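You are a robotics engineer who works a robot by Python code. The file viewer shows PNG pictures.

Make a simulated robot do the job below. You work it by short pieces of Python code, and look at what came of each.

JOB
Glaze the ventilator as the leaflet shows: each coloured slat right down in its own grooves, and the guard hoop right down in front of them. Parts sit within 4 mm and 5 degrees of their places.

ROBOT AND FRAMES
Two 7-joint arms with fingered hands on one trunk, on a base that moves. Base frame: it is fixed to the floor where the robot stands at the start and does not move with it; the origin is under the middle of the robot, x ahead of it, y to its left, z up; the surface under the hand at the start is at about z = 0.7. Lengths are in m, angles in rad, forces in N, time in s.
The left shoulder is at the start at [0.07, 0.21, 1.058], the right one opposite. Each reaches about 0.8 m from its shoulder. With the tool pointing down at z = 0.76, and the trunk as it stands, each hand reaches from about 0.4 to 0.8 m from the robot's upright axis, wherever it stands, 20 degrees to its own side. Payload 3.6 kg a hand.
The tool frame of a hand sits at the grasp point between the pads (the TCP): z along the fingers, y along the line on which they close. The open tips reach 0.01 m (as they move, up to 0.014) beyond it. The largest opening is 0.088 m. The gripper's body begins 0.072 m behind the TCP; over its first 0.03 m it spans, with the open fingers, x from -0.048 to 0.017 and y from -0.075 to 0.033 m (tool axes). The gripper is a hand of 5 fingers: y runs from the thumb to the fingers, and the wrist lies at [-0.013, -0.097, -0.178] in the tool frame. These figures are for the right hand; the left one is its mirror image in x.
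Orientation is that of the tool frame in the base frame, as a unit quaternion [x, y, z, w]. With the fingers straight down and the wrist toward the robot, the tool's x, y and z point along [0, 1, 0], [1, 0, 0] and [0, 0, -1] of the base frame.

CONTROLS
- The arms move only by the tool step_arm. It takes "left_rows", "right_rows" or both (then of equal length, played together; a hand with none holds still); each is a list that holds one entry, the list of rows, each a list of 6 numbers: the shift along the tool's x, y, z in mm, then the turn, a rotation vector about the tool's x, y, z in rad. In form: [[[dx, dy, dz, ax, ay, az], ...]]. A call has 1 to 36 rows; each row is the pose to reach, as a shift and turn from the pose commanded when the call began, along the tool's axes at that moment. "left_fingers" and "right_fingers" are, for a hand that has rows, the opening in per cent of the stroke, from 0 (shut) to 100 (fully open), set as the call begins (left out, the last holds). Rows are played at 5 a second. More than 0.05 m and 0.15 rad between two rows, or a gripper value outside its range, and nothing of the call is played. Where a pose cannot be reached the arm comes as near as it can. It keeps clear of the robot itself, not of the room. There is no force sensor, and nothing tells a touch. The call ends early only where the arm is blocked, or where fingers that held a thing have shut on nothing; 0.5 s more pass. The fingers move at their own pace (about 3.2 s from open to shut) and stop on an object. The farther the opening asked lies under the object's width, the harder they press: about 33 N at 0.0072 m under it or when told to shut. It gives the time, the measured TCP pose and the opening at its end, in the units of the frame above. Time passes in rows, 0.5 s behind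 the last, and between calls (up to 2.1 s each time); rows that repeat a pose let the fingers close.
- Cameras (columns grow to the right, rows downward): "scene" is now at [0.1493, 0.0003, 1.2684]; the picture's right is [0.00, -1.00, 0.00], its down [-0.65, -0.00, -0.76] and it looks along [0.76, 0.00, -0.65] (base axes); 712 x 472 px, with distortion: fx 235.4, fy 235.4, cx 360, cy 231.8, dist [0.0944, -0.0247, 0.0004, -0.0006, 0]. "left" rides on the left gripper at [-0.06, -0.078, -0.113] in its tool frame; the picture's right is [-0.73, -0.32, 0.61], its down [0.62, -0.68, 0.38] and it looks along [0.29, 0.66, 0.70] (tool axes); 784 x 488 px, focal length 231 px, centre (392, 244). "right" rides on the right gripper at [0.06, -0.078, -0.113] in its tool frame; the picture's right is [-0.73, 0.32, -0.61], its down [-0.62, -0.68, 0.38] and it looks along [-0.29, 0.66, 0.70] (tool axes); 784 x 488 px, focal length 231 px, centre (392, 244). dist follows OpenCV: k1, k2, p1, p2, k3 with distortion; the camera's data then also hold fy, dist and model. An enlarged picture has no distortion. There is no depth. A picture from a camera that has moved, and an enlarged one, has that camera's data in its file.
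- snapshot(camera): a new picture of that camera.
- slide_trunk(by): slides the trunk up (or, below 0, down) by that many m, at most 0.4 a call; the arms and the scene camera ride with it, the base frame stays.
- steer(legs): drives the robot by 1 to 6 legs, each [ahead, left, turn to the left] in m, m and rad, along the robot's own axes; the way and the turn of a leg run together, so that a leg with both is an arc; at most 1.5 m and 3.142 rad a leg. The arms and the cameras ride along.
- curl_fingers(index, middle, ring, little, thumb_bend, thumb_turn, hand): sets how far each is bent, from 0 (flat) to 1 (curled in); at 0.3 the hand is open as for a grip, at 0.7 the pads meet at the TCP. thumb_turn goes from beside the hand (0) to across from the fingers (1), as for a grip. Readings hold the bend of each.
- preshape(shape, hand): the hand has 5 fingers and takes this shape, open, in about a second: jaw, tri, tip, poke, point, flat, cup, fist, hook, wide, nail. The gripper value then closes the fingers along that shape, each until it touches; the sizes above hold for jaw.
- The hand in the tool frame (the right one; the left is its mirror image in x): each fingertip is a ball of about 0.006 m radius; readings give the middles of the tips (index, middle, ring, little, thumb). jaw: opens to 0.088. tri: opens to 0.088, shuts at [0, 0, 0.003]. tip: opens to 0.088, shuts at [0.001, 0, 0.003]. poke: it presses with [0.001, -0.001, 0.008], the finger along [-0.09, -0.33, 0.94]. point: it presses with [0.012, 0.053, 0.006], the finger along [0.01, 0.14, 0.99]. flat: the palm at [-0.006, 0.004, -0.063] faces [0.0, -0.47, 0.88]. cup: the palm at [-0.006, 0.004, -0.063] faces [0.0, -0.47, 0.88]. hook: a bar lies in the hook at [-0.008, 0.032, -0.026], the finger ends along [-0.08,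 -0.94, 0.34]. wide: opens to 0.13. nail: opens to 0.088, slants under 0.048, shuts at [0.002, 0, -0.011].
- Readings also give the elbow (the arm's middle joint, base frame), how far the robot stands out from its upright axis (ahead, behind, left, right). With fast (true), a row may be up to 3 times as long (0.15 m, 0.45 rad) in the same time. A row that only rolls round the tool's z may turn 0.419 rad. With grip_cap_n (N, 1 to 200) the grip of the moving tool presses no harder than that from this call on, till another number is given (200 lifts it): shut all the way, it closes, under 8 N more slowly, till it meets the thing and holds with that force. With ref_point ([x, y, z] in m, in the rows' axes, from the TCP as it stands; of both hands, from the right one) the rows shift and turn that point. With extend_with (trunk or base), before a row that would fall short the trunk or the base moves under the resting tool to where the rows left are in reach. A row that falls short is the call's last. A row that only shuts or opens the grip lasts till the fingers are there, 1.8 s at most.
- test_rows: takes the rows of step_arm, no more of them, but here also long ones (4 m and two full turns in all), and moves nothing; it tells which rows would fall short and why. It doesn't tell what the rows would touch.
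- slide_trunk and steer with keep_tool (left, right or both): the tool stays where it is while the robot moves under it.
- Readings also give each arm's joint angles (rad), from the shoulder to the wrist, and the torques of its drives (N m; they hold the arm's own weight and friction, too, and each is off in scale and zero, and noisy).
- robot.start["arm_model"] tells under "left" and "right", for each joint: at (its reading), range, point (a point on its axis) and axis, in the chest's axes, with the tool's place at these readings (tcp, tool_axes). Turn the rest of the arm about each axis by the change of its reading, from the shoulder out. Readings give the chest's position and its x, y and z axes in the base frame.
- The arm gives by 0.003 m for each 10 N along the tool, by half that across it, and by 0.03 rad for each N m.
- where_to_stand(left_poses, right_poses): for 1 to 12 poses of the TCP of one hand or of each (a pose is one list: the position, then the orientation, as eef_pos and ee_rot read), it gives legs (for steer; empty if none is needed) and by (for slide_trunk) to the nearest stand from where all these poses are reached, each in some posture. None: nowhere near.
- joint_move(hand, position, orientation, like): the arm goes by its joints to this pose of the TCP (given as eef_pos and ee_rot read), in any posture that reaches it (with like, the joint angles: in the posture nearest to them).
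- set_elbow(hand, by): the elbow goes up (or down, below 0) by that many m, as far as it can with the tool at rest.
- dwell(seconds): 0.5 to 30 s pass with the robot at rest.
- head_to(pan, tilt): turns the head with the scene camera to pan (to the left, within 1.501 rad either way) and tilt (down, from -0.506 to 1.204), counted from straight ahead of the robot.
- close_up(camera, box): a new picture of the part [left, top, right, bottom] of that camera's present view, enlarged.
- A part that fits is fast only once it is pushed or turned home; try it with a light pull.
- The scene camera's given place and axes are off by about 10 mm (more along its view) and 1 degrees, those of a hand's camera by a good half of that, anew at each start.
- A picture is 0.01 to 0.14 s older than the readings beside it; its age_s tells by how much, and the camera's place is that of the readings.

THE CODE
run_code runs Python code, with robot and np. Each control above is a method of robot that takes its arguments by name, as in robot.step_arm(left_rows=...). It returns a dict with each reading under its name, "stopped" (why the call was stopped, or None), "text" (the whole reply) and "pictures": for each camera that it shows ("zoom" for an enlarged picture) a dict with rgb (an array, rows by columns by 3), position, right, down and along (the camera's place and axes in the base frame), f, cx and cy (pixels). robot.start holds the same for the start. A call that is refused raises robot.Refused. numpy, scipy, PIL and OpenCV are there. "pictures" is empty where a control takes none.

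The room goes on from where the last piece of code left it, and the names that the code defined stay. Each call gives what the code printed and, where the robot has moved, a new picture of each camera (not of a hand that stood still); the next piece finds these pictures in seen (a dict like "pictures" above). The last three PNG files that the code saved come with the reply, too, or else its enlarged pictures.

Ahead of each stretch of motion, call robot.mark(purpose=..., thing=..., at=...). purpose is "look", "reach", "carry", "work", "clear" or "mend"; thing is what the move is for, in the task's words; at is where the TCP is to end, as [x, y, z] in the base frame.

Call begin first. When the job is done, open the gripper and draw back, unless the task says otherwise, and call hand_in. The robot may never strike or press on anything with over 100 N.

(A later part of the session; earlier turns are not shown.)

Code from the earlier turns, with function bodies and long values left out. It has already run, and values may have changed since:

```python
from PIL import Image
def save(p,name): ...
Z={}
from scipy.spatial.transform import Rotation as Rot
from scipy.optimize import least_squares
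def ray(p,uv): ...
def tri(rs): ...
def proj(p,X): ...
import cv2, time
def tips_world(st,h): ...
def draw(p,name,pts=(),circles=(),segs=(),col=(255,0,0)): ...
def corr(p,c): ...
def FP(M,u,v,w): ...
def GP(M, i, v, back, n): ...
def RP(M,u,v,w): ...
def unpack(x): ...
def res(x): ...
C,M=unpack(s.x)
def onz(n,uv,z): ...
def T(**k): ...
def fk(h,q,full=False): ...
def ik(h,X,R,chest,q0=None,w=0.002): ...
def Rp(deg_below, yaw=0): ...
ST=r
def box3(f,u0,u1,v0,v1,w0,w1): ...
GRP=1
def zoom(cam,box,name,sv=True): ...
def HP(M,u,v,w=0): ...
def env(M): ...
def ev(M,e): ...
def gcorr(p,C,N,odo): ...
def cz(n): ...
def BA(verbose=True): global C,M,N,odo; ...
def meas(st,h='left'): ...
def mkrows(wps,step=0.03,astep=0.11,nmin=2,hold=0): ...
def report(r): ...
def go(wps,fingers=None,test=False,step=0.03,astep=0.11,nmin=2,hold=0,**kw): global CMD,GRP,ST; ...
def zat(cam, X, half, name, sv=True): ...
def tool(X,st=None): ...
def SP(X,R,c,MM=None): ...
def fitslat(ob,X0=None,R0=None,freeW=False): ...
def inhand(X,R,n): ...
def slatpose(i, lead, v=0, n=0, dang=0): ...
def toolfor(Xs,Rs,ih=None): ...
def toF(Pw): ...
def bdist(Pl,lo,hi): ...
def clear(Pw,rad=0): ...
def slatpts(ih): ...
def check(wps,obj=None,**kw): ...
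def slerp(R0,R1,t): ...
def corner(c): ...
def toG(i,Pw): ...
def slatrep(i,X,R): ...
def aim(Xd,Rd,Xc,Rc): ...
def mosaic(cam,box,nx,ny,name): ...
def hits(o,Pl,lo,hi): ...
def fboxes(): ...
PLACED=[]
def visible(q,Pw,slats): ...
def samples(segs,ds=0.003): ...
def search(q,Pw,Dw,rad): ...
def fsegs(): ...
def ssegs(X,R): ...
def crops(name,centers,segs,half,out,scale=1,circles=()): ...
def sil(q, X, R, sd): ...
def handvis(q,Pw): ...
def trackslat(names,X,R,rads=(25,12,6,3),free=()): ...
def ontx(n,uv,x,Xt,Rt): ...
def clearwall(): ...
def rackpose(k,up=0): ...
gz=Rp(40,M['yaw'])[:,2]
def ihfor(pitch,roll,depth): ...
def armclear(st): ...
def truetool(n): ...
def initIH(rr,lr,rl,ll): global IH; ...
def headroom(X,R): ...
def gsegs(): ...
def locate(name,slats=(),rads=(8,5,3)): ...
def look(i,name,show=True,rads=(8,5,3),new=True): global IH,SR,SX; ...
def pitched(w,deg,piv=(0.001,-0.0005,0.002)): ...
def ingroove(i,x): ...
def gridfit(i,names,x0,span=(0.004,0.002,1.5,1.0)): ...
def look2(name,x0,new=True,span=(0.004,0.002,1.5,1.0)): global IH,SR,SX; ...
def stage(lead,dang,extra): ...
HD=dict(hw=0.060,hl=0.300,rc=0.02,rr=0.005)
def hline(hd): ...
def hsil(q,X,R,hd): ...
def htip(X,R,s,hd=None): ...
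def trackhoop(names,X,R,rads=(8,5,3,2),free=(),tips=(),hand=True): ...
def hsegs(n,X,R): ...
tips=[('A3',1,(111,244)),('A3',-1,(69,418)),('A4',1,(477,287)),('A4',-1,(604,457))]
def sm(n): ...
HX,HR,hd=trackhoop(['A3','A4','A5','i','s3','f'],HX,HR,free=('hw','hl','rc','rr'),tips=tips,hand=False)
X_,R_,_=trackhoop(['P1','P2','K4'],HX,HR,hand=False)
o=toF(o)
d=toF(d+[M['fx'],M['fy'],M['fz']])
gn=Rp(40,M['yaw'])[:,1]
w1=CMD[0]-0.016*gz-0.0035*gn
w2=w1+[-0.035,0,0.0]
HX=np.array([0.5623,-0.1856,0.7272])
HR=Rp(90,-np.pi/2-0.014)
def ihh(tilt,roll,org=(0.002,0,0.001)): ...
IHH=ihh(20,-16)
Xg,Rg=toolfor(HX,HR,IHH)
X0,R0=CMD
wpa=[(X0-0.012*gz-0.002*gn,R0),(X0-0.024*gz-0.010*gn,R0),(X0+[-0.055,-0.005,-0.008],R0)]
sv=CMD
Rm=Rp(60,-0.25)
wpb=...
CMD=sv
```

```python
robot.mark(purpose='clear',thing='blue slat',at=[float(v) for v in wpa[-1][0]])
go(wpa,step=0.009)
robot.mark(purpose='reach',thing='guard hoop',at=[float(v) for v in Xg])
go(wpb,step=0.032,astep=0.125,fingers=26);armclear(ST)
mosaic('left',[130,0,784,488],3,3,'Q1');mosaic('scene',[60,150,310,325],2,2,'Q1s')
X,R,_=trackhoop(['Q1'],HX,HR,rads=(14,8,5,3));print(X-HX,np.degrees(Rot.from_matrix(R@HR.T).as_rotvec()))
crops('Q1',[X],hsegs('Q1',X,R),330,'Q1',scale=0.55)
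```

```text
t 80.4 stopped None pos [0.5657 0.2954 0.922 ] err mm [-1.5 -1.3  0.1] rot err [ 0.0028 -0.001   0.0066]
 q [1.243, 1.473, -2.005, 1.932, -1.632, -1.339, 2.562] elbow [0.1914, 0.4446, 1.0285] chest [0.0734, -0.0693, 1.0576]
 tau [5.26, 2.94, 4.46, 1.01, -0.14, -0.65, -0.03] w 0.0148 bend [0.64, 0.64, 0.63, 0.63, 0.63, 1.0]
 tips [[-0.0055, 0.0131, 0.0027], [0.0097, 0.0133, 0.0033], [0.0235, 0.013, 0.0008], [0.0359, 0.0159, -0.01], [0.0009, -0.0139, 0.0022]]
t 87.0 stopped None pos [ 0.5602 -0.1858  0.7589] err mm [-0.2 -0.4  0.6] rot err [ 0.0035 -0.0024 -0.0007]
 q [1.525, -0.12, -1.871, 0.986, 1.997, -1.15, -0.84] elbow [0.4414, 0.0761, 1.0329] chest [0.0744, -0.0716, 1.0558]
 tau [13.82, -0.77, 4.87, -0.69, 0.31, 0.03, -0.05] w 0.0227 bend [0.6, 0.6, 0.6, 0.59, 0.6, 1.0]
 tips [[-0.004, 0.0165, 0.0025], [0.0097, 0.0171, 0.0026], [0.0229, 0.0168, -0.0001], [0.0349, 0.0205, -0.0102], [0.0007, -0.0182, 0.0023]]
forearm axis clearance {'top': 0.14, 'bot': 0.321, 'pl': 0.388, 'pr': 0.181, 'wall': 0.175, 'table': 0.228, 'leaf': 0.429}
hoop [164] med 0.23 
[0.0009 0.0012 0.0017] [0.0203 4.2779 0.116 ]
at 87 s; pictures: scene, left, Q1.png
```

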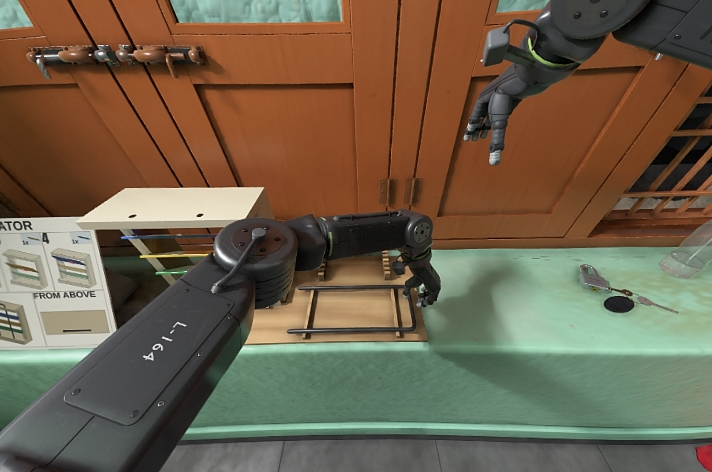

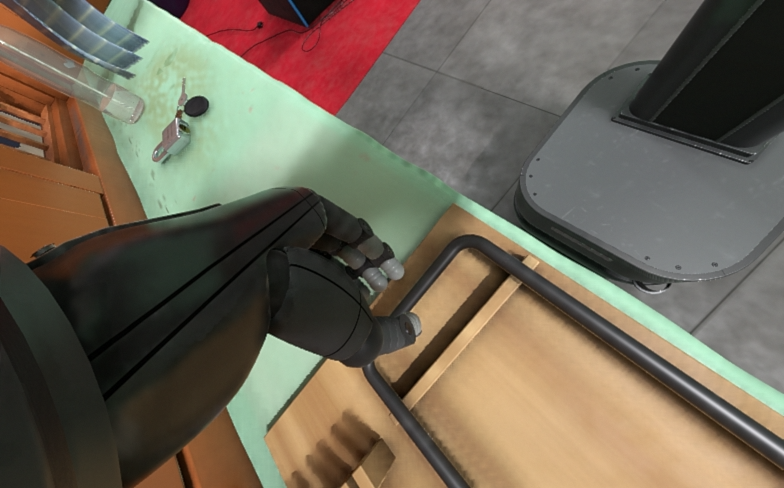

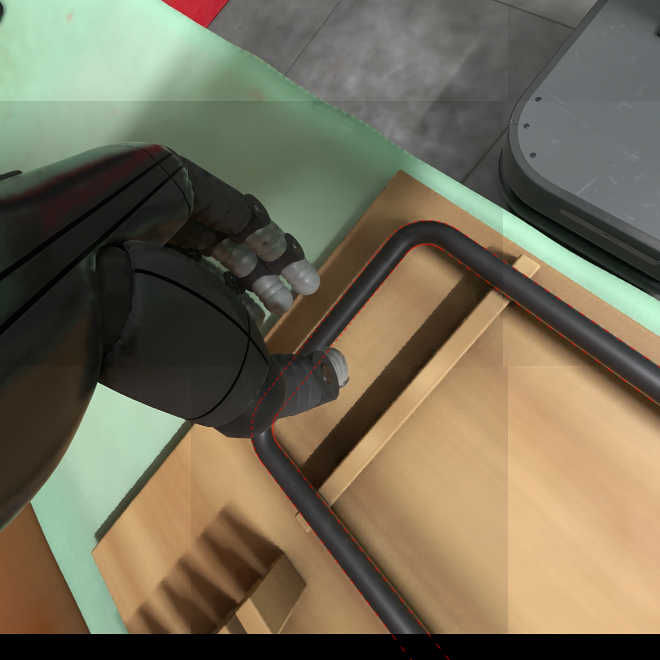

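```python
X,R,hd=trackhoop(['Q1'],HX,HR,rads=(14,8,5,3),free=('rr','rc'));print(X-HX,np.degrees(Rot.from_matrix(R@HR.T).as_rotvec()))
mosaic('scene',[280,275,440,345],2,1,'P1')
X2,R2,hd=trackhoop(['Q1','P1'],HX,HR,rads=(14,8,5,3),free=('rr','rc'));print(X2-HX,np.degrees(Rot.from_matrix(R2@HR.T).as_rotvec()))
def hooppose(wtip,du=0,dv=0): return FP(M,M['Hu']+du,dv,wtip+HD['hl']),Rp(0,M['yaw'])
Xtop,Rtop=toolfor(*hooppose(M['H']+0.025),IHH);Xend,Rend=toolfor(*hooppose(-0.018),IHH);print(Xtop,Xend)
def hooppts(ih): 
    P_,_=hline(HD);P_=np.vstack([P_,[[.06,-.301,0],[-.06,-.301,0]]]);return ih[0]+P_@ih[1].T
def hp(X,pitch,yawdeg): return toolfor(np.array(X),Rp(pitch,np.radians(yawdeg)),IHH)
wp=[(Xg,Rg),hp([0.562,-0.18,0.77],85,-90),hp([0.56,-0.13,0.88],65,-70),hp([0.56,-0.08,1.03],30,-35),hp([0.56,-0.04,1.18],5,-10),hp([0.555,0.10,1.33],0,0),hp([0.585,0.27,1.335],0,0),(Xtop,Rtop)]
check(wp,hooppts(IHH),step=0.045,astep=0.14);go(wp+[(Xend,Rend)],step=0.06,astep=0.2,test=True);
Image.new('RGB',(8,8)).save('z.png')
```

```text
hoop [168] med 0.21 {'hw': 0.0599, 'hl': 0.3009, 'rc': 0.0135, 'rr': 0.0048}
[0.0008 0.0011 0.0012] [0.0956 3.7076 0.1225]
hoop [158, 294] med 0.31 {'hw': 0.0599, 'hl': 0.3009, 'rc': 0.0149, 'rr': 0.005}
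[ 0.0002 -0.0001 -0.0008] [0.2098 0.3009 0.1229]
[0.6014 0.298  1.3244] [0.6014 0.298  1.0196]
[ 0.56  -0.186  0.735] hand table -0.009  obj table 0.001
[ 0.56  -0.184  0.746] hand table 0.002  obj table 0.002
[ 0.56  -0.174  0.79 ] hand table 0.047  obj table 0.015
[ 0.559 -0.159  0.822] hand table 0.080  obj table 0.018
[ 0.558 -0.144  0.852] hand table 0.110  obj table 0.018
[ 0.558 -0.131  0.88 ] hand top 0.131  obj table 0.020
[ 0.558 -0.121  0.905] hand top 0.118  obj table 0.021
[ 0.558 -0.113  0.929] hand top 0.113  obj table 0.019
[ 0.558 -0.105  0.951] hand top 0.116  obj table 0.017
[ 0.558 -0.098  0.974] hand top 0.125  obj table 0.018
[ 0.558 -0.091  0.997] hand top 0.140  obj table 0.022
[ 0.558 -0.083  1.023] hand top 0.158  obj table 0.032
[ 0.558 -0.076  1.052] hand top 0.179  obj table 0.049
[ 0.558 -0.069  1.086] hand wall 0.193  obj table 0.068
[ 0.558 -0.062  1.121] hand wall 0.197  obj table 0.094
[ 0.559 -0.052  1.156] hand wall 0.199  obj table 0.124
[ 0.558 -0.037  1.188] hand wall 0.201  obj top 0.130
[ 0.556 -0.014  1.225] hand wall 0.203  obj top 0.110
[0.553 0.014 1.263] hand wall 0.207  obj top 0.084
[0.551 0.048 1.298] hand wall 0.209  obj top 0.055
[0.552 0.084 1.324] hand wall 0.209  obj top 0.040
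[0.557 0.123 1.337] hand wall 0.204  obj top 0.046
[0.564 0.167 1.341] hand wall 0.197  obj top 0.047
[0.572 0.213 1.34 ] hand wall 0.189  obj top 0.043
[0.581 0.257 1.336] hand wall 0.180  obj top 0.037
[0.593 0.287 1.329] hand wall 0.167  obj top 0.030
[0.601 0.298 1.324] hand wall 0.159  obj top 0.025
26 every row is in reach
left fingertips at the last pose, as now bent (base frame): [[0.608, 0.289, 1.033], [0.61, 0.303, 1.037], [0.608, 0.315, 1.042], [0.601, 0.326, 1.051], [0.596, 0.303, 1.003]]
at 87 s; pictures: scene, z.png
```

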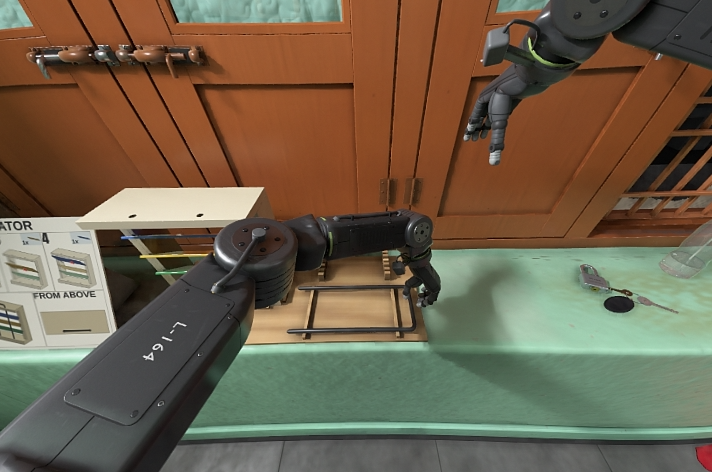

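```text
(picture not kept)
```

```python
HD.update(rr=0.00495,rc=0.0147)
w=(Xg+[0.0008,0.0008,-0.0008],Rg)
robot.mark(purpose='reach',thing='guard hoop',at=[float(v) for v in w[0]])
go([w],step=0.01)
zat('scene',CMD[0]+[0,0,0.01],28,'R0')
go([w],fingers=0,nmin=1)
zat('scene',CMD[0]+[0,0,0.01],28,'R1');zat('left',CMD[0],90,'R2');
```

```text
t 88.6 stopped None pos [ 0.5617 -0.1851  0.729 ] err mm [ 0.5 -0.5  1.5] rot err [ 0.0035 -0.0024 -0.0007]
 q [1.36, -0.122, -1.696, 0.918, 1.758, -1.22, -0.852] elbow [0.436, 0.0742, 0.9917] chest [0.0741, -0.0718, 1.0579]
 tau [13.62, -2.02, 4.76, 0.51, 0.2, 0.03, -0.08] w 0.0227 bend [0.6, 0.6, 0.6, 0.59, 0.6, 1.0]
 tips [[-0.004, 0.0165, 0.0025], [0.0097, 0.0171, 0.0026], [0.0229, 0.0168, -0.0001], [0.0349, 0.0205, -0.0102], [0.0007, -0.0182, 0.0023]]
t 90.4 stopped None pos [ 0.5618 -0.1852  0.7286] err mm [ 0.6 -0.6  1.1] rot err [ 0.0018  0.0002 -0.0023]
 q [1.358, -0.122, -1.696, 0.916, 1.758, -1.222, -0.855] elbow [0.436, 0.0742, 0.9917] chest [0.0744, -0.0718, 1.0579]
 tau [14.01, -2.22, 4.64, 0.97, 0.46, 0.02, 0.04] w 0.0041 bend [0.66, 0.69, 0.71, 0.71, 0.68, 1.0]
 tips [[-0.0037, 0.0093, 0.0027], [0.0084, 0.0071, 0.0039], [0.0242, 0.0029, 0.0005], [0.0366, 0.0037, -0.0106], [-0.0022, -0.0074, 0.0018]]
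at 90 s; pictures: scene, left, R0.png, R1.png, R2.png
```

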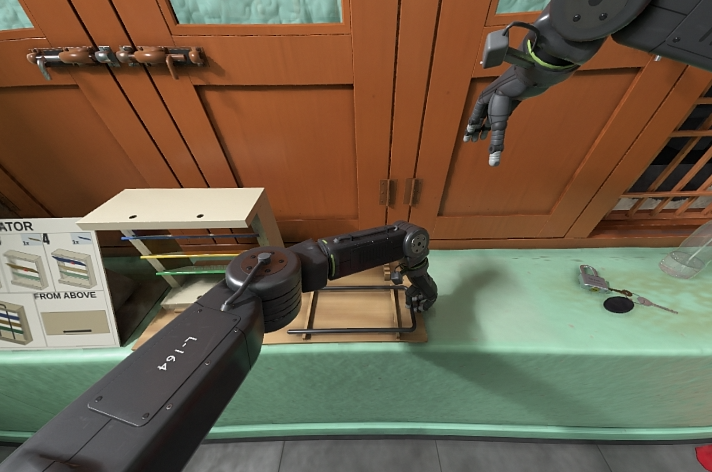

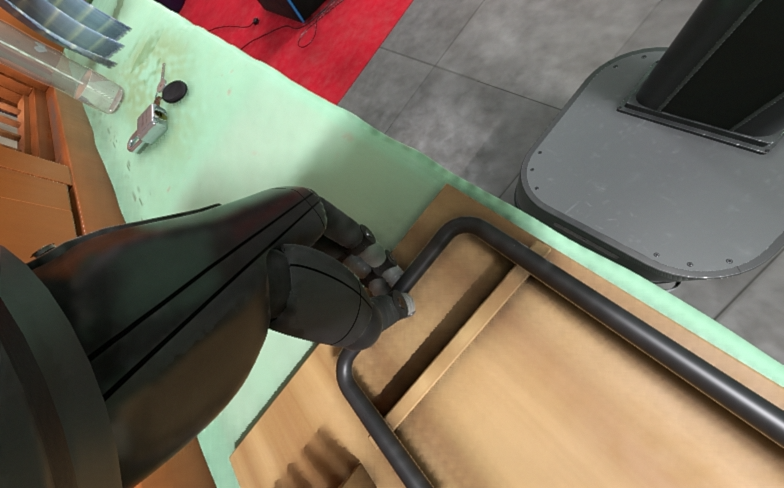

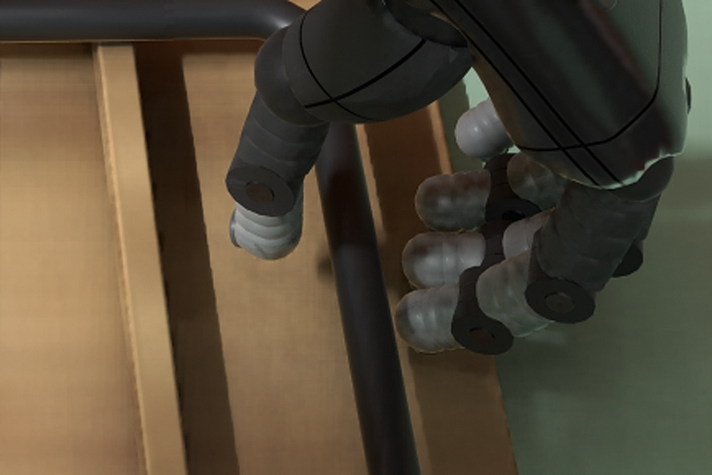

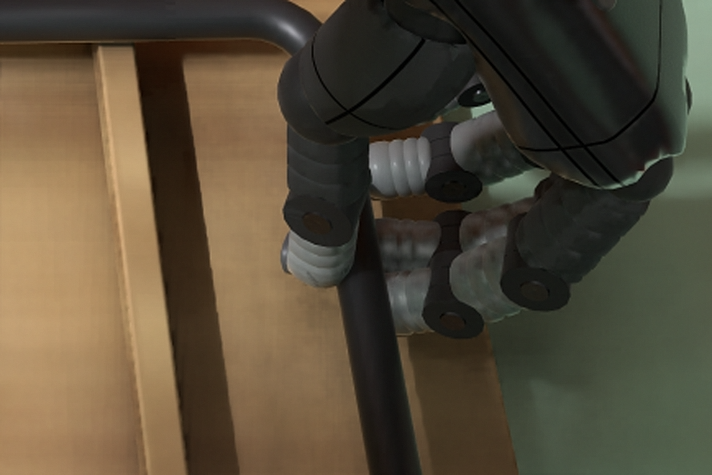

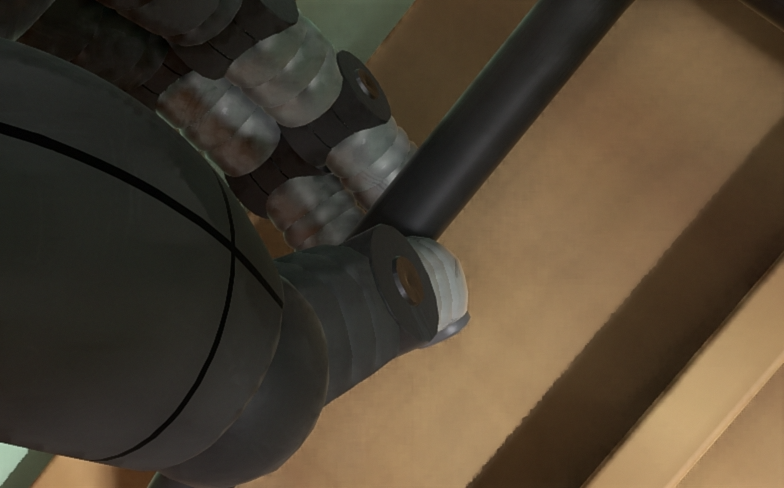

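```python
def lookh(name,box,rads=(20,12,8,5,3),cams_=('left','scene'),nx=2,ny=2,tips=()):
    global HX,HR,IHH
    ns=[]
    if 'left' in cams_: mosaic('left',[260,160,784,488],2,2,name);ns.append(name)
    if 'scene' in cams_: mosaic('scene',box,nx,ny,name+'s');ns.append(name+'s')
    Xt,Rt=truetool(name)
    HX,HR,_=trackhoop(ns,Xt+Rt@IHH[0],Rt@IHH[1],rads=rads,tips=tips);IHH=inhand(HX,HR,name)
    print('euler xz',np.round(Rot.from_matrix(IHH[1]).as_euler('xyz',degrees=True),1),'tips',htip(HX,HR,1),htip(HX,HR,-1))
lookh('R3',[280,255,440,345])
robot.mark(purpose='carry',thing='guard hoop',at=[float(v) for v in Xend])
Xt,Rt=truetool('R3')
go([aim(*hp([0.562,-0.184,0.755],87,-90.8),Xt,Rt),aim(*hp([0.562,-0.176,0.805],79,-88),Xt,Rt)],step=0.014,astep=0.05)
lookh('R4',[270,235,440,345])
crops('R4s',[HX-0.14*HR[:,1]],hsegs('R4s',HX,HR),350,'R4',scale=0.7)
```

```text
hoop [126, 255] med 0.5 
in hand [0.0025 0.0033 0.0055] [-19.8886   3.3797 -16.2676]
euler xz [-20.1   0.5 -16.5] tips [0.6284 0.1135 0.7237] [0.5086 0.1149 0.7223]
t 92.7 stopped None pos [ 0.5577 -0.1729  0.811 ] err mm [-0.3  0.2  1.4] rot err [ 0.0005 -0.0009  0.0007]
 q [1.443, 0.108, -1.566, 1.251, 1.82, -1.169, -0.74] elbow [0.4469, 0.1437, 1.0178] chest [0.0742, -0.0715, 1.0581]
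 tau [13.78, -0.16, 5.66, 0.78, 0.33, 0.25, -0.03] w 0.0012 bend [0.73, 0.73, 0.73, 0.71, 0.81, 1.0]
 tips [[-0.0051, -0.0001, -0.0013], [0.0078, -0.0003, -0.0003], [0.0217, -0.0033, -0.0019], [0.0366, 0.0037, -0.0106], [-0.0001, 0.0118, -0.0058]]
hoop [81, 52] med 0.53 
in hand [0.0006 0.0039 0.0087] [-19.4255   6.5884 -15.8634]
euler xz [-20.1   3.7 -16.7] tips [0.6118 0.1222 0.7472] [0.4921 0.1184 0.7403]
at 93 s; pictures: scene, left, R4.png
```

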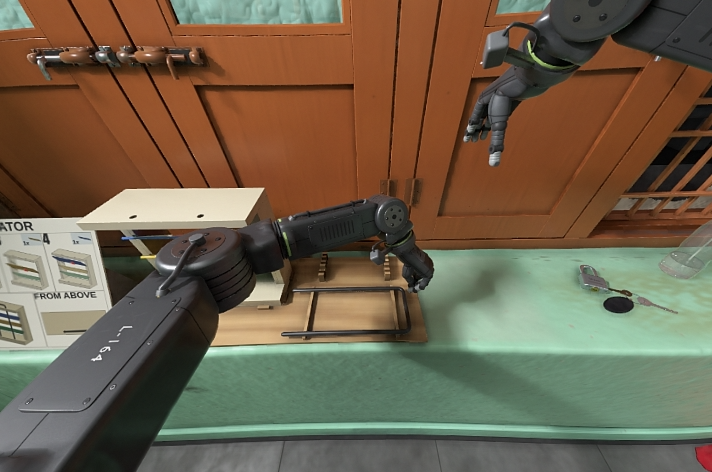

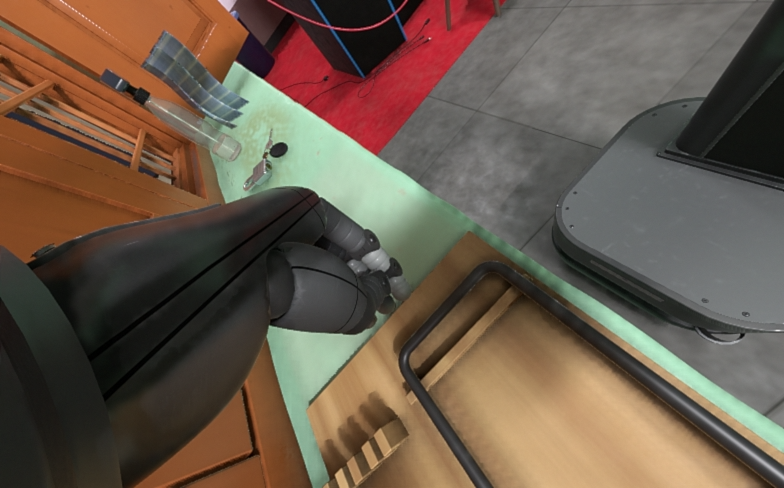

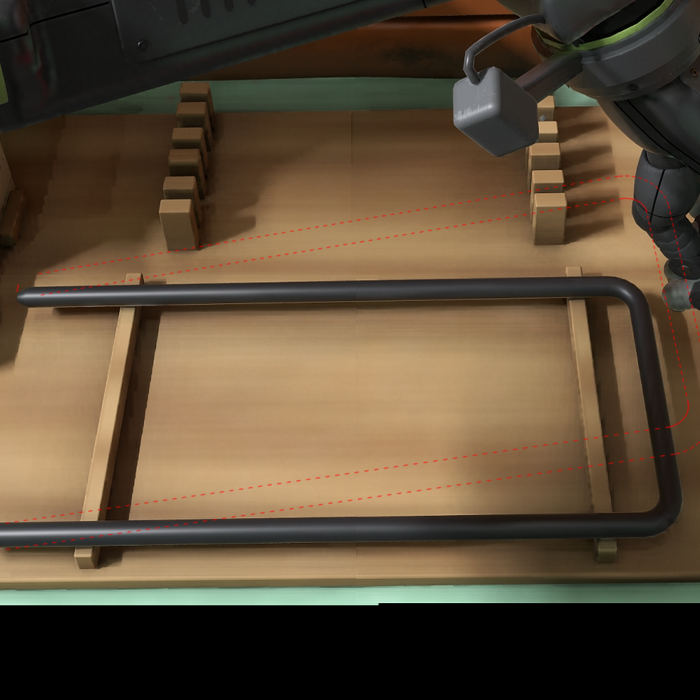

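```python
mosaic('scene',[270,275,440,345],2,1,'P1');mosaic('right',[0,170,240,400],1,2,'P2')
Xi=np.array([0.558,-0.171,0.7265]);Ri=Rp(90,-np.pi/2)
X,R,_=trackhoop(['P1'],Xi,Ri,rads=(14,8,5,3))
HX,HR,_=trackhoop(['P1','P2','R4'],X,R,rads=(14,8,5,3));print(HX,np.degrees(Rot.from_matrix(HR@Ri.T).as_rotvec()),htip(HX,HR,1),htip(HX,HR,-1))
zat('scene',HX+[0,0.01,0],40,'S1');draw(cz('S1'),'S1',segs=hsegs('S1',HX,HR))
zat('left',HX+[0,0.01,0],110,'S2');draw(cz('S2'),'S2',segs=hsegs('S2',HX,HR))
zat('right',CMD[0]+[0,0,0.02],50,'S3');
```

```text
hoop [347] med 0.31 
hoop [317, 56, 213] med 0.4 
[ 0.5588 -0.1715  0.7266] [ 0.2891  0.2119 -0.2933] [0.6203 0.1292 0.7279] [0.5004 0.1298 0.7284]
at 93 s; pictures: S1.png, S2.png, S3.png
```

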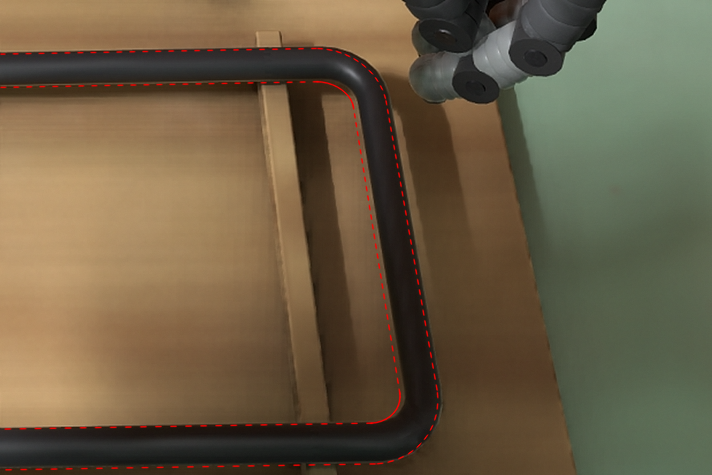

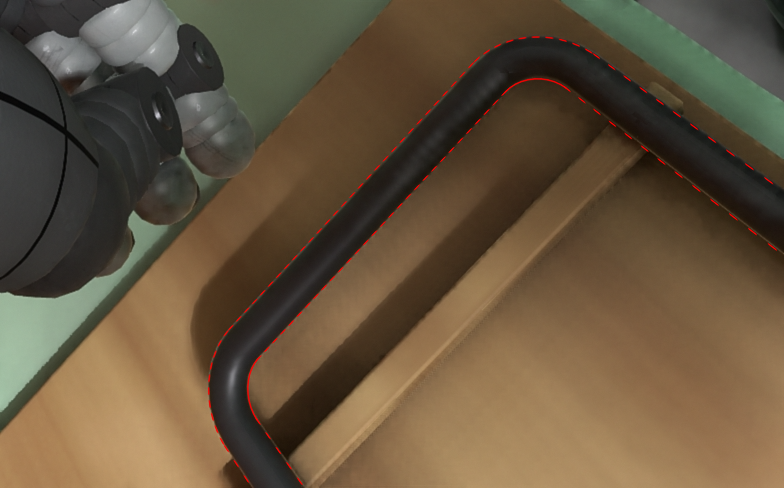

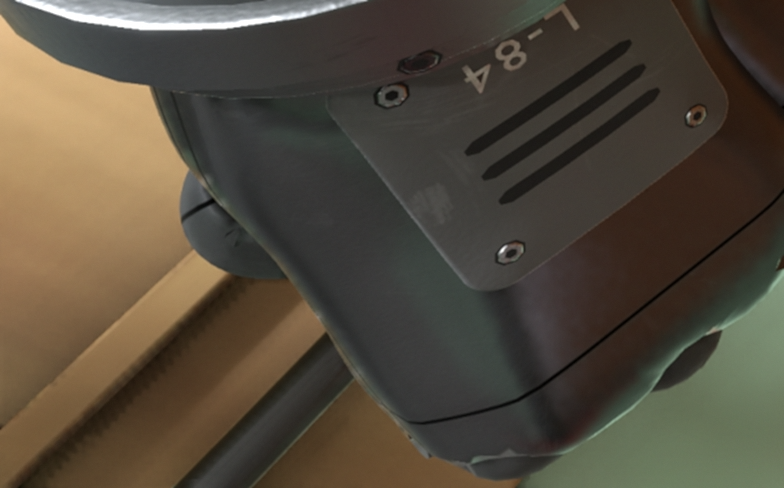

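```python
def flathoop(n,X,R):
    q=cz(n)
    for rad in (16,10,5,3):
        Pw,Dw=hsil(q,X,R,HD);idx=np.where(visible(q,Pw,[]))[0];e,nn,ok=search(q,Pw[idx],Dw[idx],rad);idx=idx[ok];e=e[ok];nn=nn[ok]
        up=lambda x:(X+x[:3],Rot.from_euler('z',x[3]).as_matrix()@R)
        s=least_squares(lambda x:((proj(q,hsil(q,*up(x),HD)[0][idx])-e)*nn).sum(1)/max(.7,rad/6),np.zeros(4),loss='cauchy',x_scale=0.001);X,R=up(s.x)
    print(n,len(idx),round(np.median(np.abs(s.fun))*.7,2),X);inhand(X,R,n);return X,R
flathoop('Q1',np.array([0.5623,-0.1856,0.7272]),Rp(90,-np.pi/2-0.014));flathoop('R3',np.array([0.5623,-0.1856,0.7272]),Rp(90,-np.pi/2-0.014))
HX,HR=flathoop('R4',HX,Rp(90,-np.pi/2-0.005))
IHH=ihh(5,-4,(0.007,0.0005,-0.0062))
Xt,Rt=truetool('R4');w=aim(*toolfor(HX,HR,IHH),Xt,Rt);print(w[0])
robot.mark(purpose='mend',thing='guard hoop',at=[float(v) for v in w[0]])
go([(w[0]+[0,0,0.05],slerp(CMD[1],w[1],.8)),(w[0]+[0,0,0.026],w[1])],step=0.012,astep=0.05,fingers=23)
mosaic('left',[260,160,784,488],2,2,'S4');HX,HR=flathoop('S4',HX,HR)
zat('scene',CMD[0]+[0,0,-0.01],36,'S5');
```

```text
Q1 171 0.47 [ 0.5622 -0.1858  0.7253]
in hand [0.0039 0.01   0.0317] [-20.0319   2.644  -16.0051]
R3 149 0.46 [ 0.5623 -0.1854  0.7269]
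in hand [-0.0009  0.0015  0.0018] [-20.0859   2.7428 -16.0706]
R4 213 0.55 [ 0.5587 -0.1713  0.7267]
in hand [0.0041 0.0113 0.0831] [ -8.8627   1.8871 -13.9373]
[ 0.5513 -0.1705  0.7196]
t 94.8 stopped None pos [ 0.5499 -0.1708  0.7456] err mm [-1.4 -0.3 -0. ] rot err [-0.0001  0.003   0.0024]
 q [1.323, 0.188, -1.623, 1.367, 1.648, -0.932, -0.559] elbow [0.4376, 0.1706, 0.9821] chest [0.0741, -0.0714, 1.0581]
 tau [13.51, -1.33, 5.98, 0.92, 0.31, 0.37, -0.05] w 0.0217 bend [0.61, 0.61, 0.61, 0.61, 0.61, 1.0]
 tips [[-0.005, 0.0154, 0.0037], [0.009, 0.0157, 0.0033], [0.0234, 0.0164, -0.0001], [0.0357, 0.018, -0.0105], [0.0008, -0.0166, 0.0033]]
S4 126 0.57 [ 0.559  -0.1712  0.7267]
in hand [0.0072 0.0026 0.0197] [-4.9149  0.4943 -3.9698]
at 95 s; pictures: scene, left, S5.png
```

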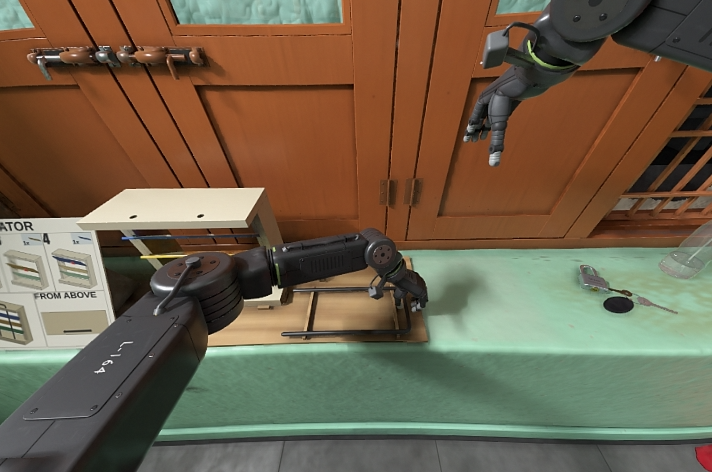

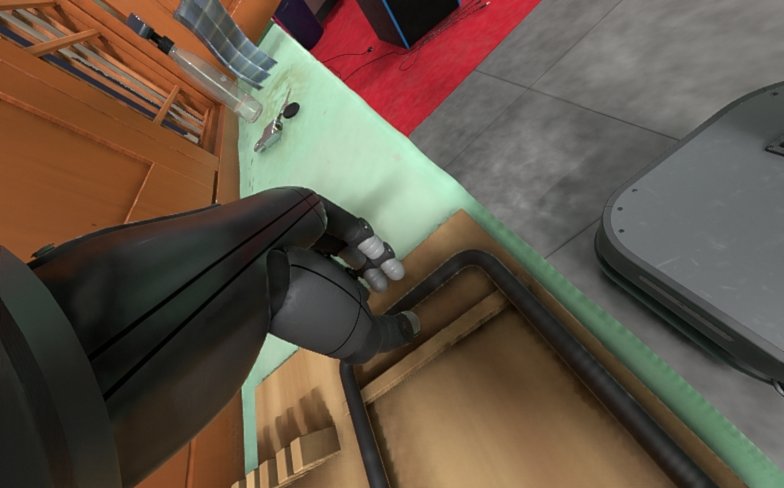

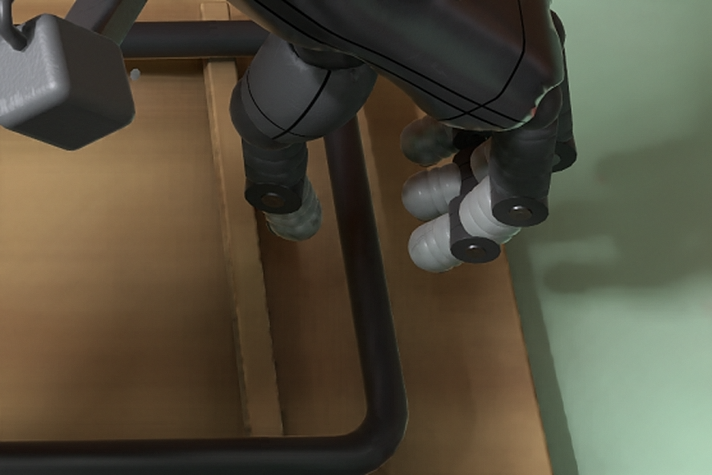

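```python
w=(w[0]+[0,-0.0005,0.0006],w[1])
go([w],step=0.008)
def curl(**k):
    global ST,GRP
    r=robot.curl_fingers(hand='left',**k);ST=r;GRP+=1;report(r);return r
zat('scene',CMD[0]+[0,0,0.005],30,'T1')
curl(index=0.72,middle=0.73,ring=0.73,little=0.66,thumb_bend=0.72)
zat('scene',CMD[0]+[0,0,0.005],30,'T2');zat('left',CMD[0],90,'T3');
```

```text
t 96.5 stopped None pos [ 0.5505 -0.171   0.7215] err mm [-0.8  0.   1.3] rot err [-0.0001  0.0032 -0.0016]
 q [1.288, 0.171, -1.655, 1.319, 1.648, -0.892, -0.599] elbow [0.4379, 0.162, 0.9678] chest [0.0749, -0.0717, 1.0586]
 tau [13.55, -0.93, 5.45, 1.01, 0.21, 0.25, -0.01] w 0.0217 bend [0.61, 0.61, 0.61, 0.61, 0.6, 1.0]
 tips [[-0.005, 0.0154, 0.0037], [0.009, 0.0157, 0.0033], [0.0234, 0.0164, -0.0001], [0.0357, 0.018, -0.0105], [-0.0002, -0.0172, 0.0023]]
t 98.0 stopped None pos [ 0.5513 -0.1707  0.7202] err mm [-0.   0.3 -0. ] rot err [-0.0001  0.0032 -0.0016]
 q [1.286, 0.171, -1.655, 1.318, 1.648, -0.892, -0.6] elbow [0.4379, 0.162, 0.9678] chest [0.0752, -0.0716, 1.0586]
 tau [15.02, -1.33, 6.52, 1.89, 0.35, 0.61, 0.04] w 0.0 bend [0.67, 0.74, 0.75, 0.66, 0.76, 1.0]
 tips [[-0.0062, 0.0088, 0.0027], [0.0079, -0.0011, -0.0031], [0.0213, -0.003, -0.0066], [0.0358, 0.0116, -0.01], [-0.0017, 0.0028, -0.0005]]
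at 98 s; pictures: scene, left, T1.png, T2.png, T3.png
```

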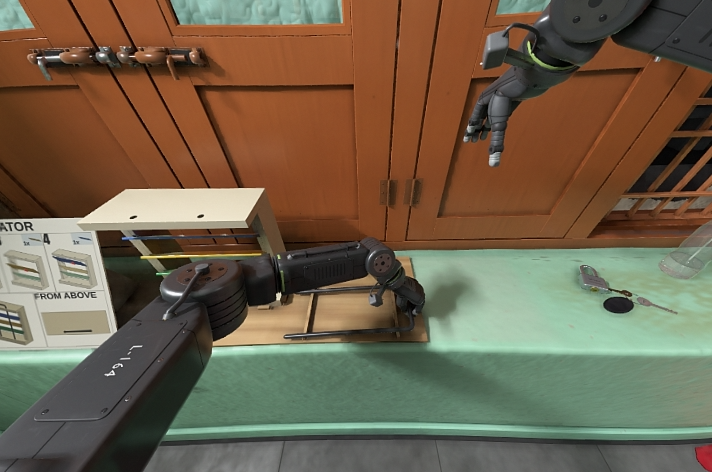

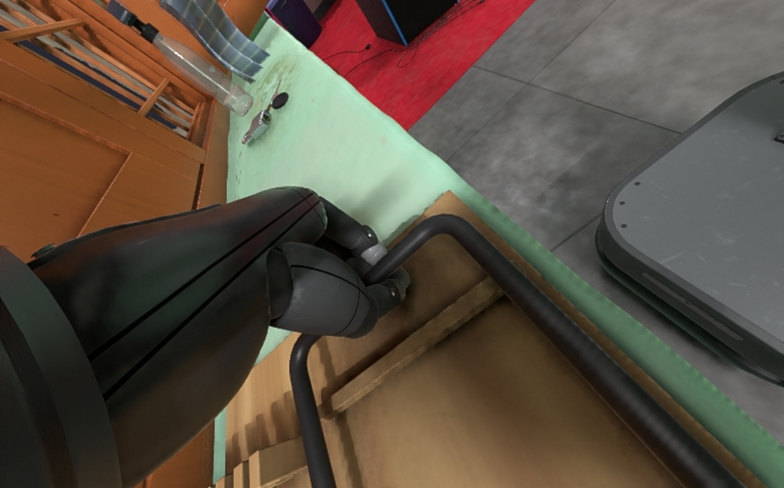

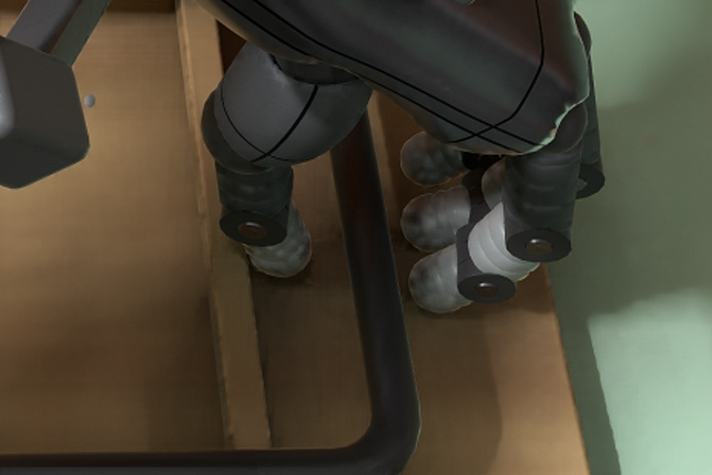

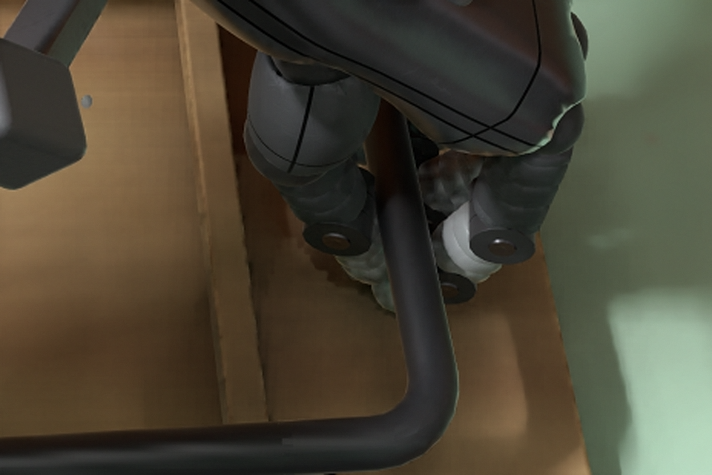

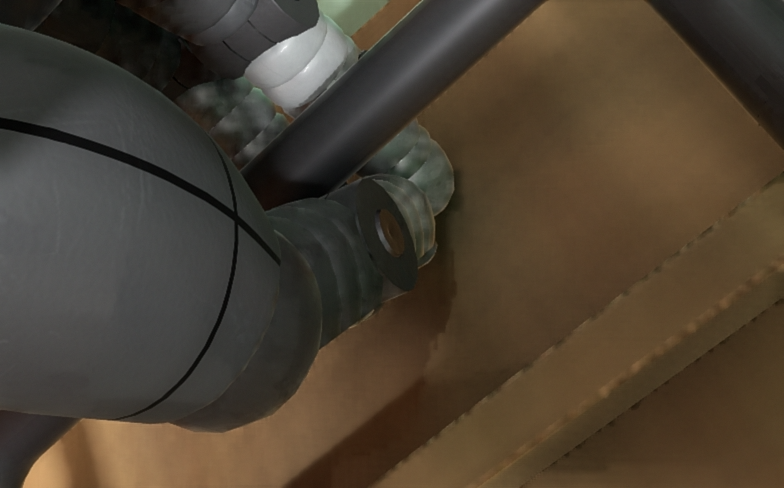

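```python
mosaic('left',[260,160,784,488],2,2,'U1');mosaic('scene',[265,275,440,352],2,1,'U1s')
zoom('scene',[265,265,440,360],'U2');
```

```text
at 98 s; pictures: U2.png
```

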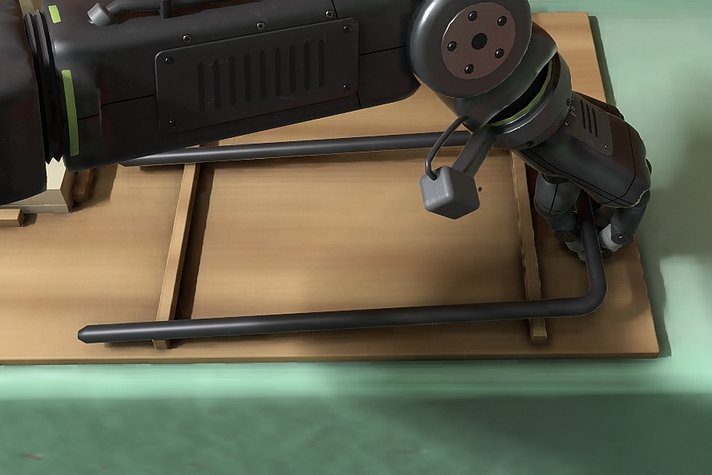

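```python
def inithoop(ob,X,R):
    def f(x):
        X2=X+x[:3];R2=R@Rot.from_rotvec(x[3:]).as_matrix();r=[]
        for n,part,uv in ob:
            q=cz(n);o,d=ray(q,uv)
            if part in ('t+','t-'): r+=list(np.cross(htip(X2,R2,1 if part=='t+' else -1)-o,d)*1000);continue
            p,a=(X2,R2[:,0]) if part=='bar' else (X2+R2[:,0]*HD['hw']*(1 if part=='+' else -1),R2[:,1])
            c=np.cross(a,d);r.append((p-o)@c/np.linalg.norm(c)*1000)
        return np.concatenate([r,x])
    s=least_squares(f,np.zeros(6));print('init res',np.round(s.fun[:-6],1));return X+s.x[:3],R@Rot.from_rotvec(s.x[3:]).as_matrix()
def snapl():
    p=dict(robot.snapshot(camera='left')['pictures']['left']);p.update(cam='left',grp=GRP,st=ST);Z['_l']=p
snapl()
X,R=inithoop([('U2','t-',(79,335)),('U2','-',(300,321)),('U2','-',(560,307)),('U2','+',(200,156)),('U2','+',(420,141)),('U2','bar',(595,265)),('_l','bar',(400,251)),('_l','+',(320,470)),('_l','-',(690,450)),('_l','-',(520,283))],HX,HR)
HX,HR,_=trackhoop(['U1','U1s'],X,R,rads=(10,5,3),tips=[('U2',-1,(79,335))]);IHH=inhand(HX,HR,'U1');print(HX,htip(HX,HR,1),htip(HX,HR,-1))
X0,R0=CMD;Rv=Rp(92,-np.pi/2-0.08)
def arc(deg,ytip): 
    a=np.radians(deg);return [0.549,ytip-0.301*np.cos(a)+0.004,0.712+0.301*np.sin(a)-0.018]
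wp=[(arc(12,0.12),R0),(arc(30,0.105),R0),(arc(50,0.098),Rv),(arc(70,0.095),Rv),(arc(84,0.093),Rv),([0.545,0.08,1.025],Rv)]
print([np.round(a[0],3) for a in wp]);check(wp,step=0.04);go(wp,test=True,step=0.04);
for uv in [(173,320),(157,320),(181,168),(197,168)]: print(onz('U2',uv,0.722))
Image.new('RGB',(8,8)).save('z.png')
```

```text
init res [-0.4  0.1 -0.2 -0.7 -0.2  0.2 -0.4  0.2 -0.8  0.   0.8  0.2]
hoop [117, 250] med 0.31 
in hand [ 0.0066  0.0044 -0.0196] [-7.5539  0.6159 -4.9263]
[ 0.5596 -0.1776  0.7384] [0.6164 0.1236 0.7243] [0.4965 0.1224 0.7243]
[array([ 0.549, -0.17 ,  0.757]), array([ 0.549, -0.152,  0.844]), array([ 0.549, -0.091,  0.925]), array([ 0.549, -0.004,  0.977]), array([0.549, 0.066, 0.993]), array([0.545, 0.08 , 1.025])]
[ 0.55  -0.171  0.734] hand table -0.008
[ 0.549 -0.17   0.766] hand table 0.023
[ 0.549 -0.164  0.805] hand table 0.062
[ 0.549 -0.153  0.841] hand table 0.099
[ 0.549 -0.136  0.875] hand table 0.133
[ 0.549 -0.111  0.906] hand top 0.148
[ 0.549 -0.083  0.932] hand top 0.136
[ 0.549 -0.051  0.955] hand top 0.129
[ 0.549 -0.016  0.973] hand top 0.125
[0.549 0.023 0.983] hand top 0.099
[0.549 0.061 0.991] hand top 0.073
[0.547 0.076 1.011] hand top 0.069
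[0.545 0.08  1.025] hand top 0.074
13 every row is in reach
left fingertips at the last pose, as now bent (base frame): [[0.537, 0.072, 1.022], [0.552, 0.08, 1.028], [0.565, 0.081, 1.033], [0.579, 0.065, 1.035], [0.543, 0.077, 1.026]]
[0.5053 0.0697 0.722 ]
[0.5055 0.0791 0.722 ]
[0.6103 0.0807 0.722 ]
[0.61   0.0699 0.722 ]
at 98 s; pictures: scene, z.png
```

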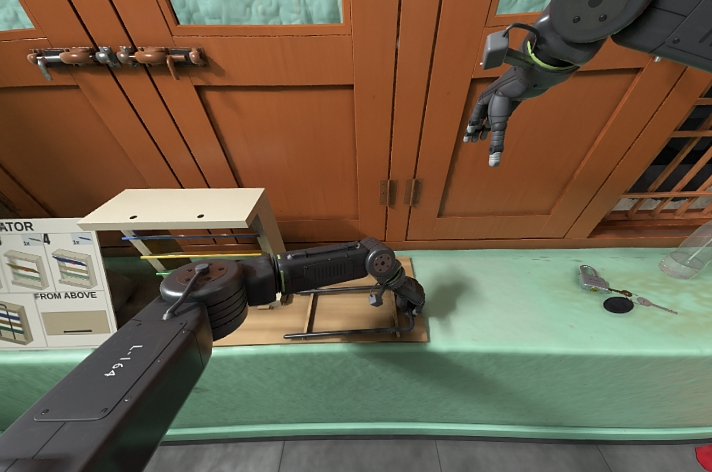

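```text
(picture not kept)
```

```python
robot.mark(purpose='carry',thing='guard hoop',at=[0.60,0.295,1.01])
wp=[(np.array(a[0])+[0.004*min(1,i),0,0],a[1]) for i,a in enumerate(wp)]
go(wp,step=0.024);armclear(ST)
zat('scene',CMD[0]+[0,0,-0.13],130,'V1');
```

```text
t 103.5 stopped None pos [0.5483 0.0795 1.0256] err mm [-0.7 -0.5  0.6] rot err [0.0052 0.0011 0.004 ]
 q [2.025, 0.859, -1.723, 1.649, 2.334, -1.335, -0.866] elbow [0.3443, 0.352, 1.1542] chest [0.0748, -0.0697, 1.0577]
 tau [12.66, -2.62, 7.21, -1.51, 0.6, 0.58, 0.04] w 0.0 bend [0.7, 0.73, 0.74, 0.66, 0.71, 1.0]
 tips [[-0.0047, 0.0069, 0.0036], [0.0092, 0.0005, -0.0004], [0.0208, -0.0016, -0.0047], [0.0358, 0.0116, -0.01], [-0.0022, -0.0011, 0.0005]]
forearm axis clearance {'top': 0.211, 'bot': 0.465, 'pl': 0.298, 'pr': 0.224, 'wall': 0.209, 'table': 0.436, 'leaf': 0.29}
at 104 s; pictures: scene, left, V1.png
```

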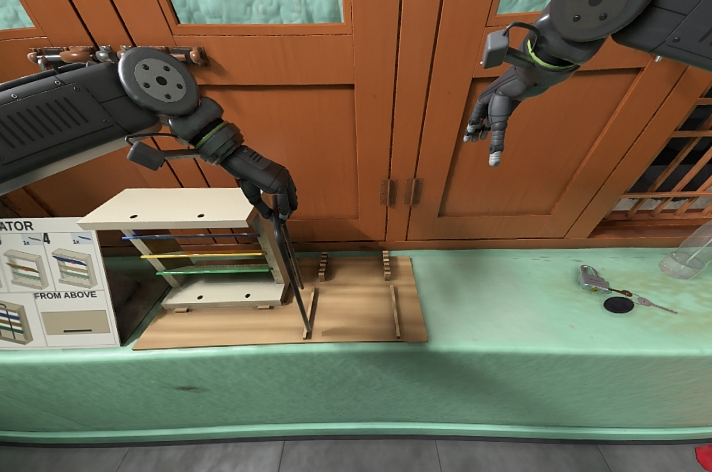

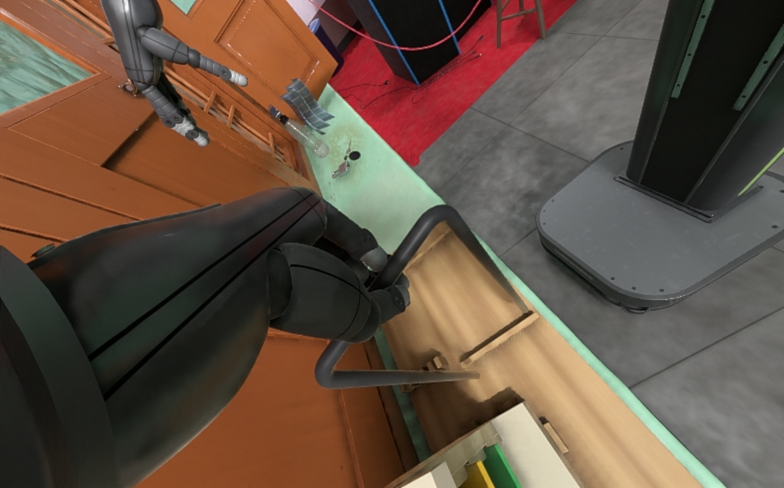

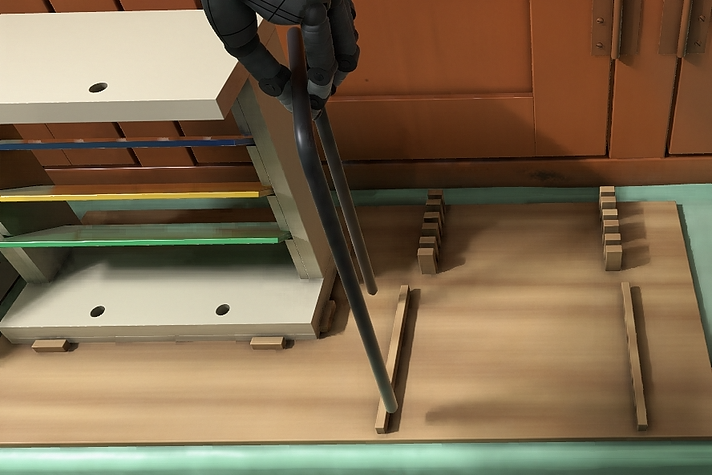

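```python
snapl();mosaic('left',[280,170,620,420],2,2,'V2');mosaic('scene',[240,180,340,345],1,3,'V2s')
X,R=inithoop([('V1','t-',(393,411)),('V1','t+',(374,293)),('_l','t+',(479,376)),('_l','t-',(528,314)),('_l','bar',(405,252)),('_l','bar',(333,353)),('_l','+',(360,379)),('_l','-',(470,238)),('V1','bar',(297,80))],CMD[0]+[0.007,0,0.019],Rp(0,-np.pi/2+0.2))
HX,HR,_=trackhoop(['V2','V2s'],X,R,rads=(10,5,3),tips=[('V1',-1,(393,411)),('V1',1,(374,293))]);IHH=inhand(HX,HR,'V2');print(HX,htip(HX,HR,1),htip(HX,HR,-1))
print('bar dir in tool',IHH[1][:,0],'legs',-IHH[1][:,1])
yawnow=np.arctan2(HR[1,0],HR[0,0]);dy=np.pi/2+M['yaw']-yawnow;print(np.degrees(dy))
Rf=Rot.from_euler('z',dy).as_matrix()@CMD[1]
for dz in (0.30,):
    Xf=hooppose(M['H']+0.02)[0]-Rf@IHH[0]-[0,0,dz];print(Xf)
    wp=[([0.55,0.16,1.03],slerp(CMD[1],Rf,.5)),(Xf,Rf),(Xf-[0,0,0.295],Rf)]
    go(wp,test=True,step=0.04)
print(ST['trunk travel left (down, up)']);Image.new('RGB',(8,8)).save('z.png')
```

```text
init res [-3.  -0.1 -1.5 -1.6 -0.4 -1.3  1.2  1.3  0.2  3.9 -0.2  0.1  2.   0.7 -1.3  0.9 -1. ]
hoop [307, 174] med 0.39 
in hand [ 0.0013  0.0015 -0.0105] [-90.1802  18.8916 -16.5685]
[0.5482 0.077  1.0361] [0.6148 0.1007 0.7375] [0.5009 0.0634 0.7332]
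bar dir in tool [ 0.9234 -0.3833 -0.0202] legs [0.03   0.0198 0.9994]
71.21787506803898
[0.6003 0.2994 1.0092]
21 every row is in reach
left fingertips at the last pose, as now bent (base frame): [[0.604, 0.293, 0.712], [0.604, 0.308, 0.716], [0.607, 0.32, 0.72], [0.625, 0.328, 0.725], [0.598, 0.299, 0.715]]
[-0.594, 0.346]
at 104 s; pictures: scene, z.png
```

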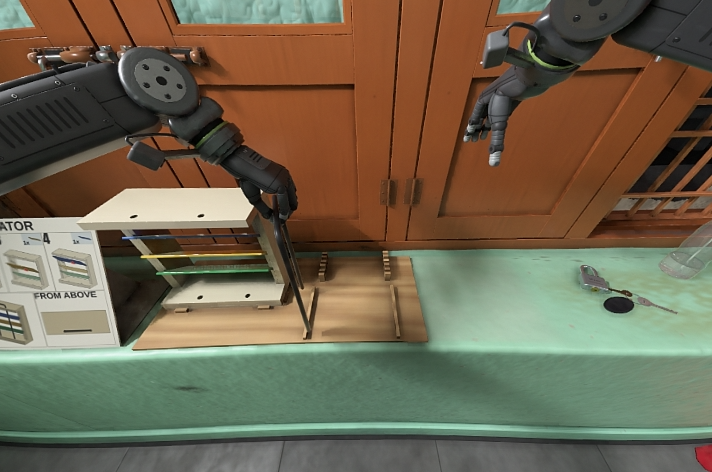

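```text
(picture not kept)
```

```python
robot.mark(purpose='carry',thing='guard hoop',at=[0.60,0.299,1.012])
z0=ST['chest position'][2]
r=robot.slide_trunk(by=0.30);ST=r;GRP+=1;CMD=[CMD[0]+[0,0,0.30],CMD[1]];report(r)
def lookh(name,rads=(25,14,8,5,3),scene=True,show=True,tips=()):
    global HX,HR,IHH
    mosaic('left',[280,170,640,430],2,2,name);Xt,Rt=truetool(name);X,R=Xt+Rt@IHH[0],Rt@IHH[1]
    HX,HR,_=trackhoop([name],X,R,rads=rads,tips=tips);IHH=inhand(HX,HR,name)
    print('bar dir in tool',IHH[1][:,0],'legs',-IHH[1][:,1],'tips',htip(HX,HR,1),htip(HX,HR,-1))
    if show: crops(name,[HX-0.04*HR[:,1]],hsegs(name,HX,HR),300,name,scale=0.55)
lookh('V3')
```

```text
t 107.8 stopped None pos [0.5477 0.0801 1.3248] err mm [-1.3  0.1 -0.2] rot err [0.0052 0.0011 0.004 ]
 q [2.018, 0.86, -1.716, 1.655, 2.328, -1.335, -0.862] elbow [0.3428, 0.3566, 1.4521] chest [0.0761, -0.0703, 1.3585]
 tau [12.59, -1.74, 7.37, -1.51, 0.62, 0.58, 0.07] w 0.0 bend [0.69, 0.73, 0.74, 0.66, 0.71, 1.0]
 tips [[-0.0047, 0.0069, 0.0036], [0.0092, 0.0005, -0.0004], [0.0208, -0.0016, -0.0047], [0.0358, 0.0116, -0.01], [-0.0022, -0.0011, 0.0005]]
hoop [341] med 0.26 
in hand [ 0.0018  0.0008 -0.0135] [-89.9463  17.9512 -15.8042]
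bar dir in tool [ 0.9304 -0.3659 -0.0197] legs [0.0268 0.0144 0.9995] tips [0.6165 0.1032 1.0395] [0.5019 0.0682 1.0355]
at 108 s; pictures: scene, right, left, V3.png
```

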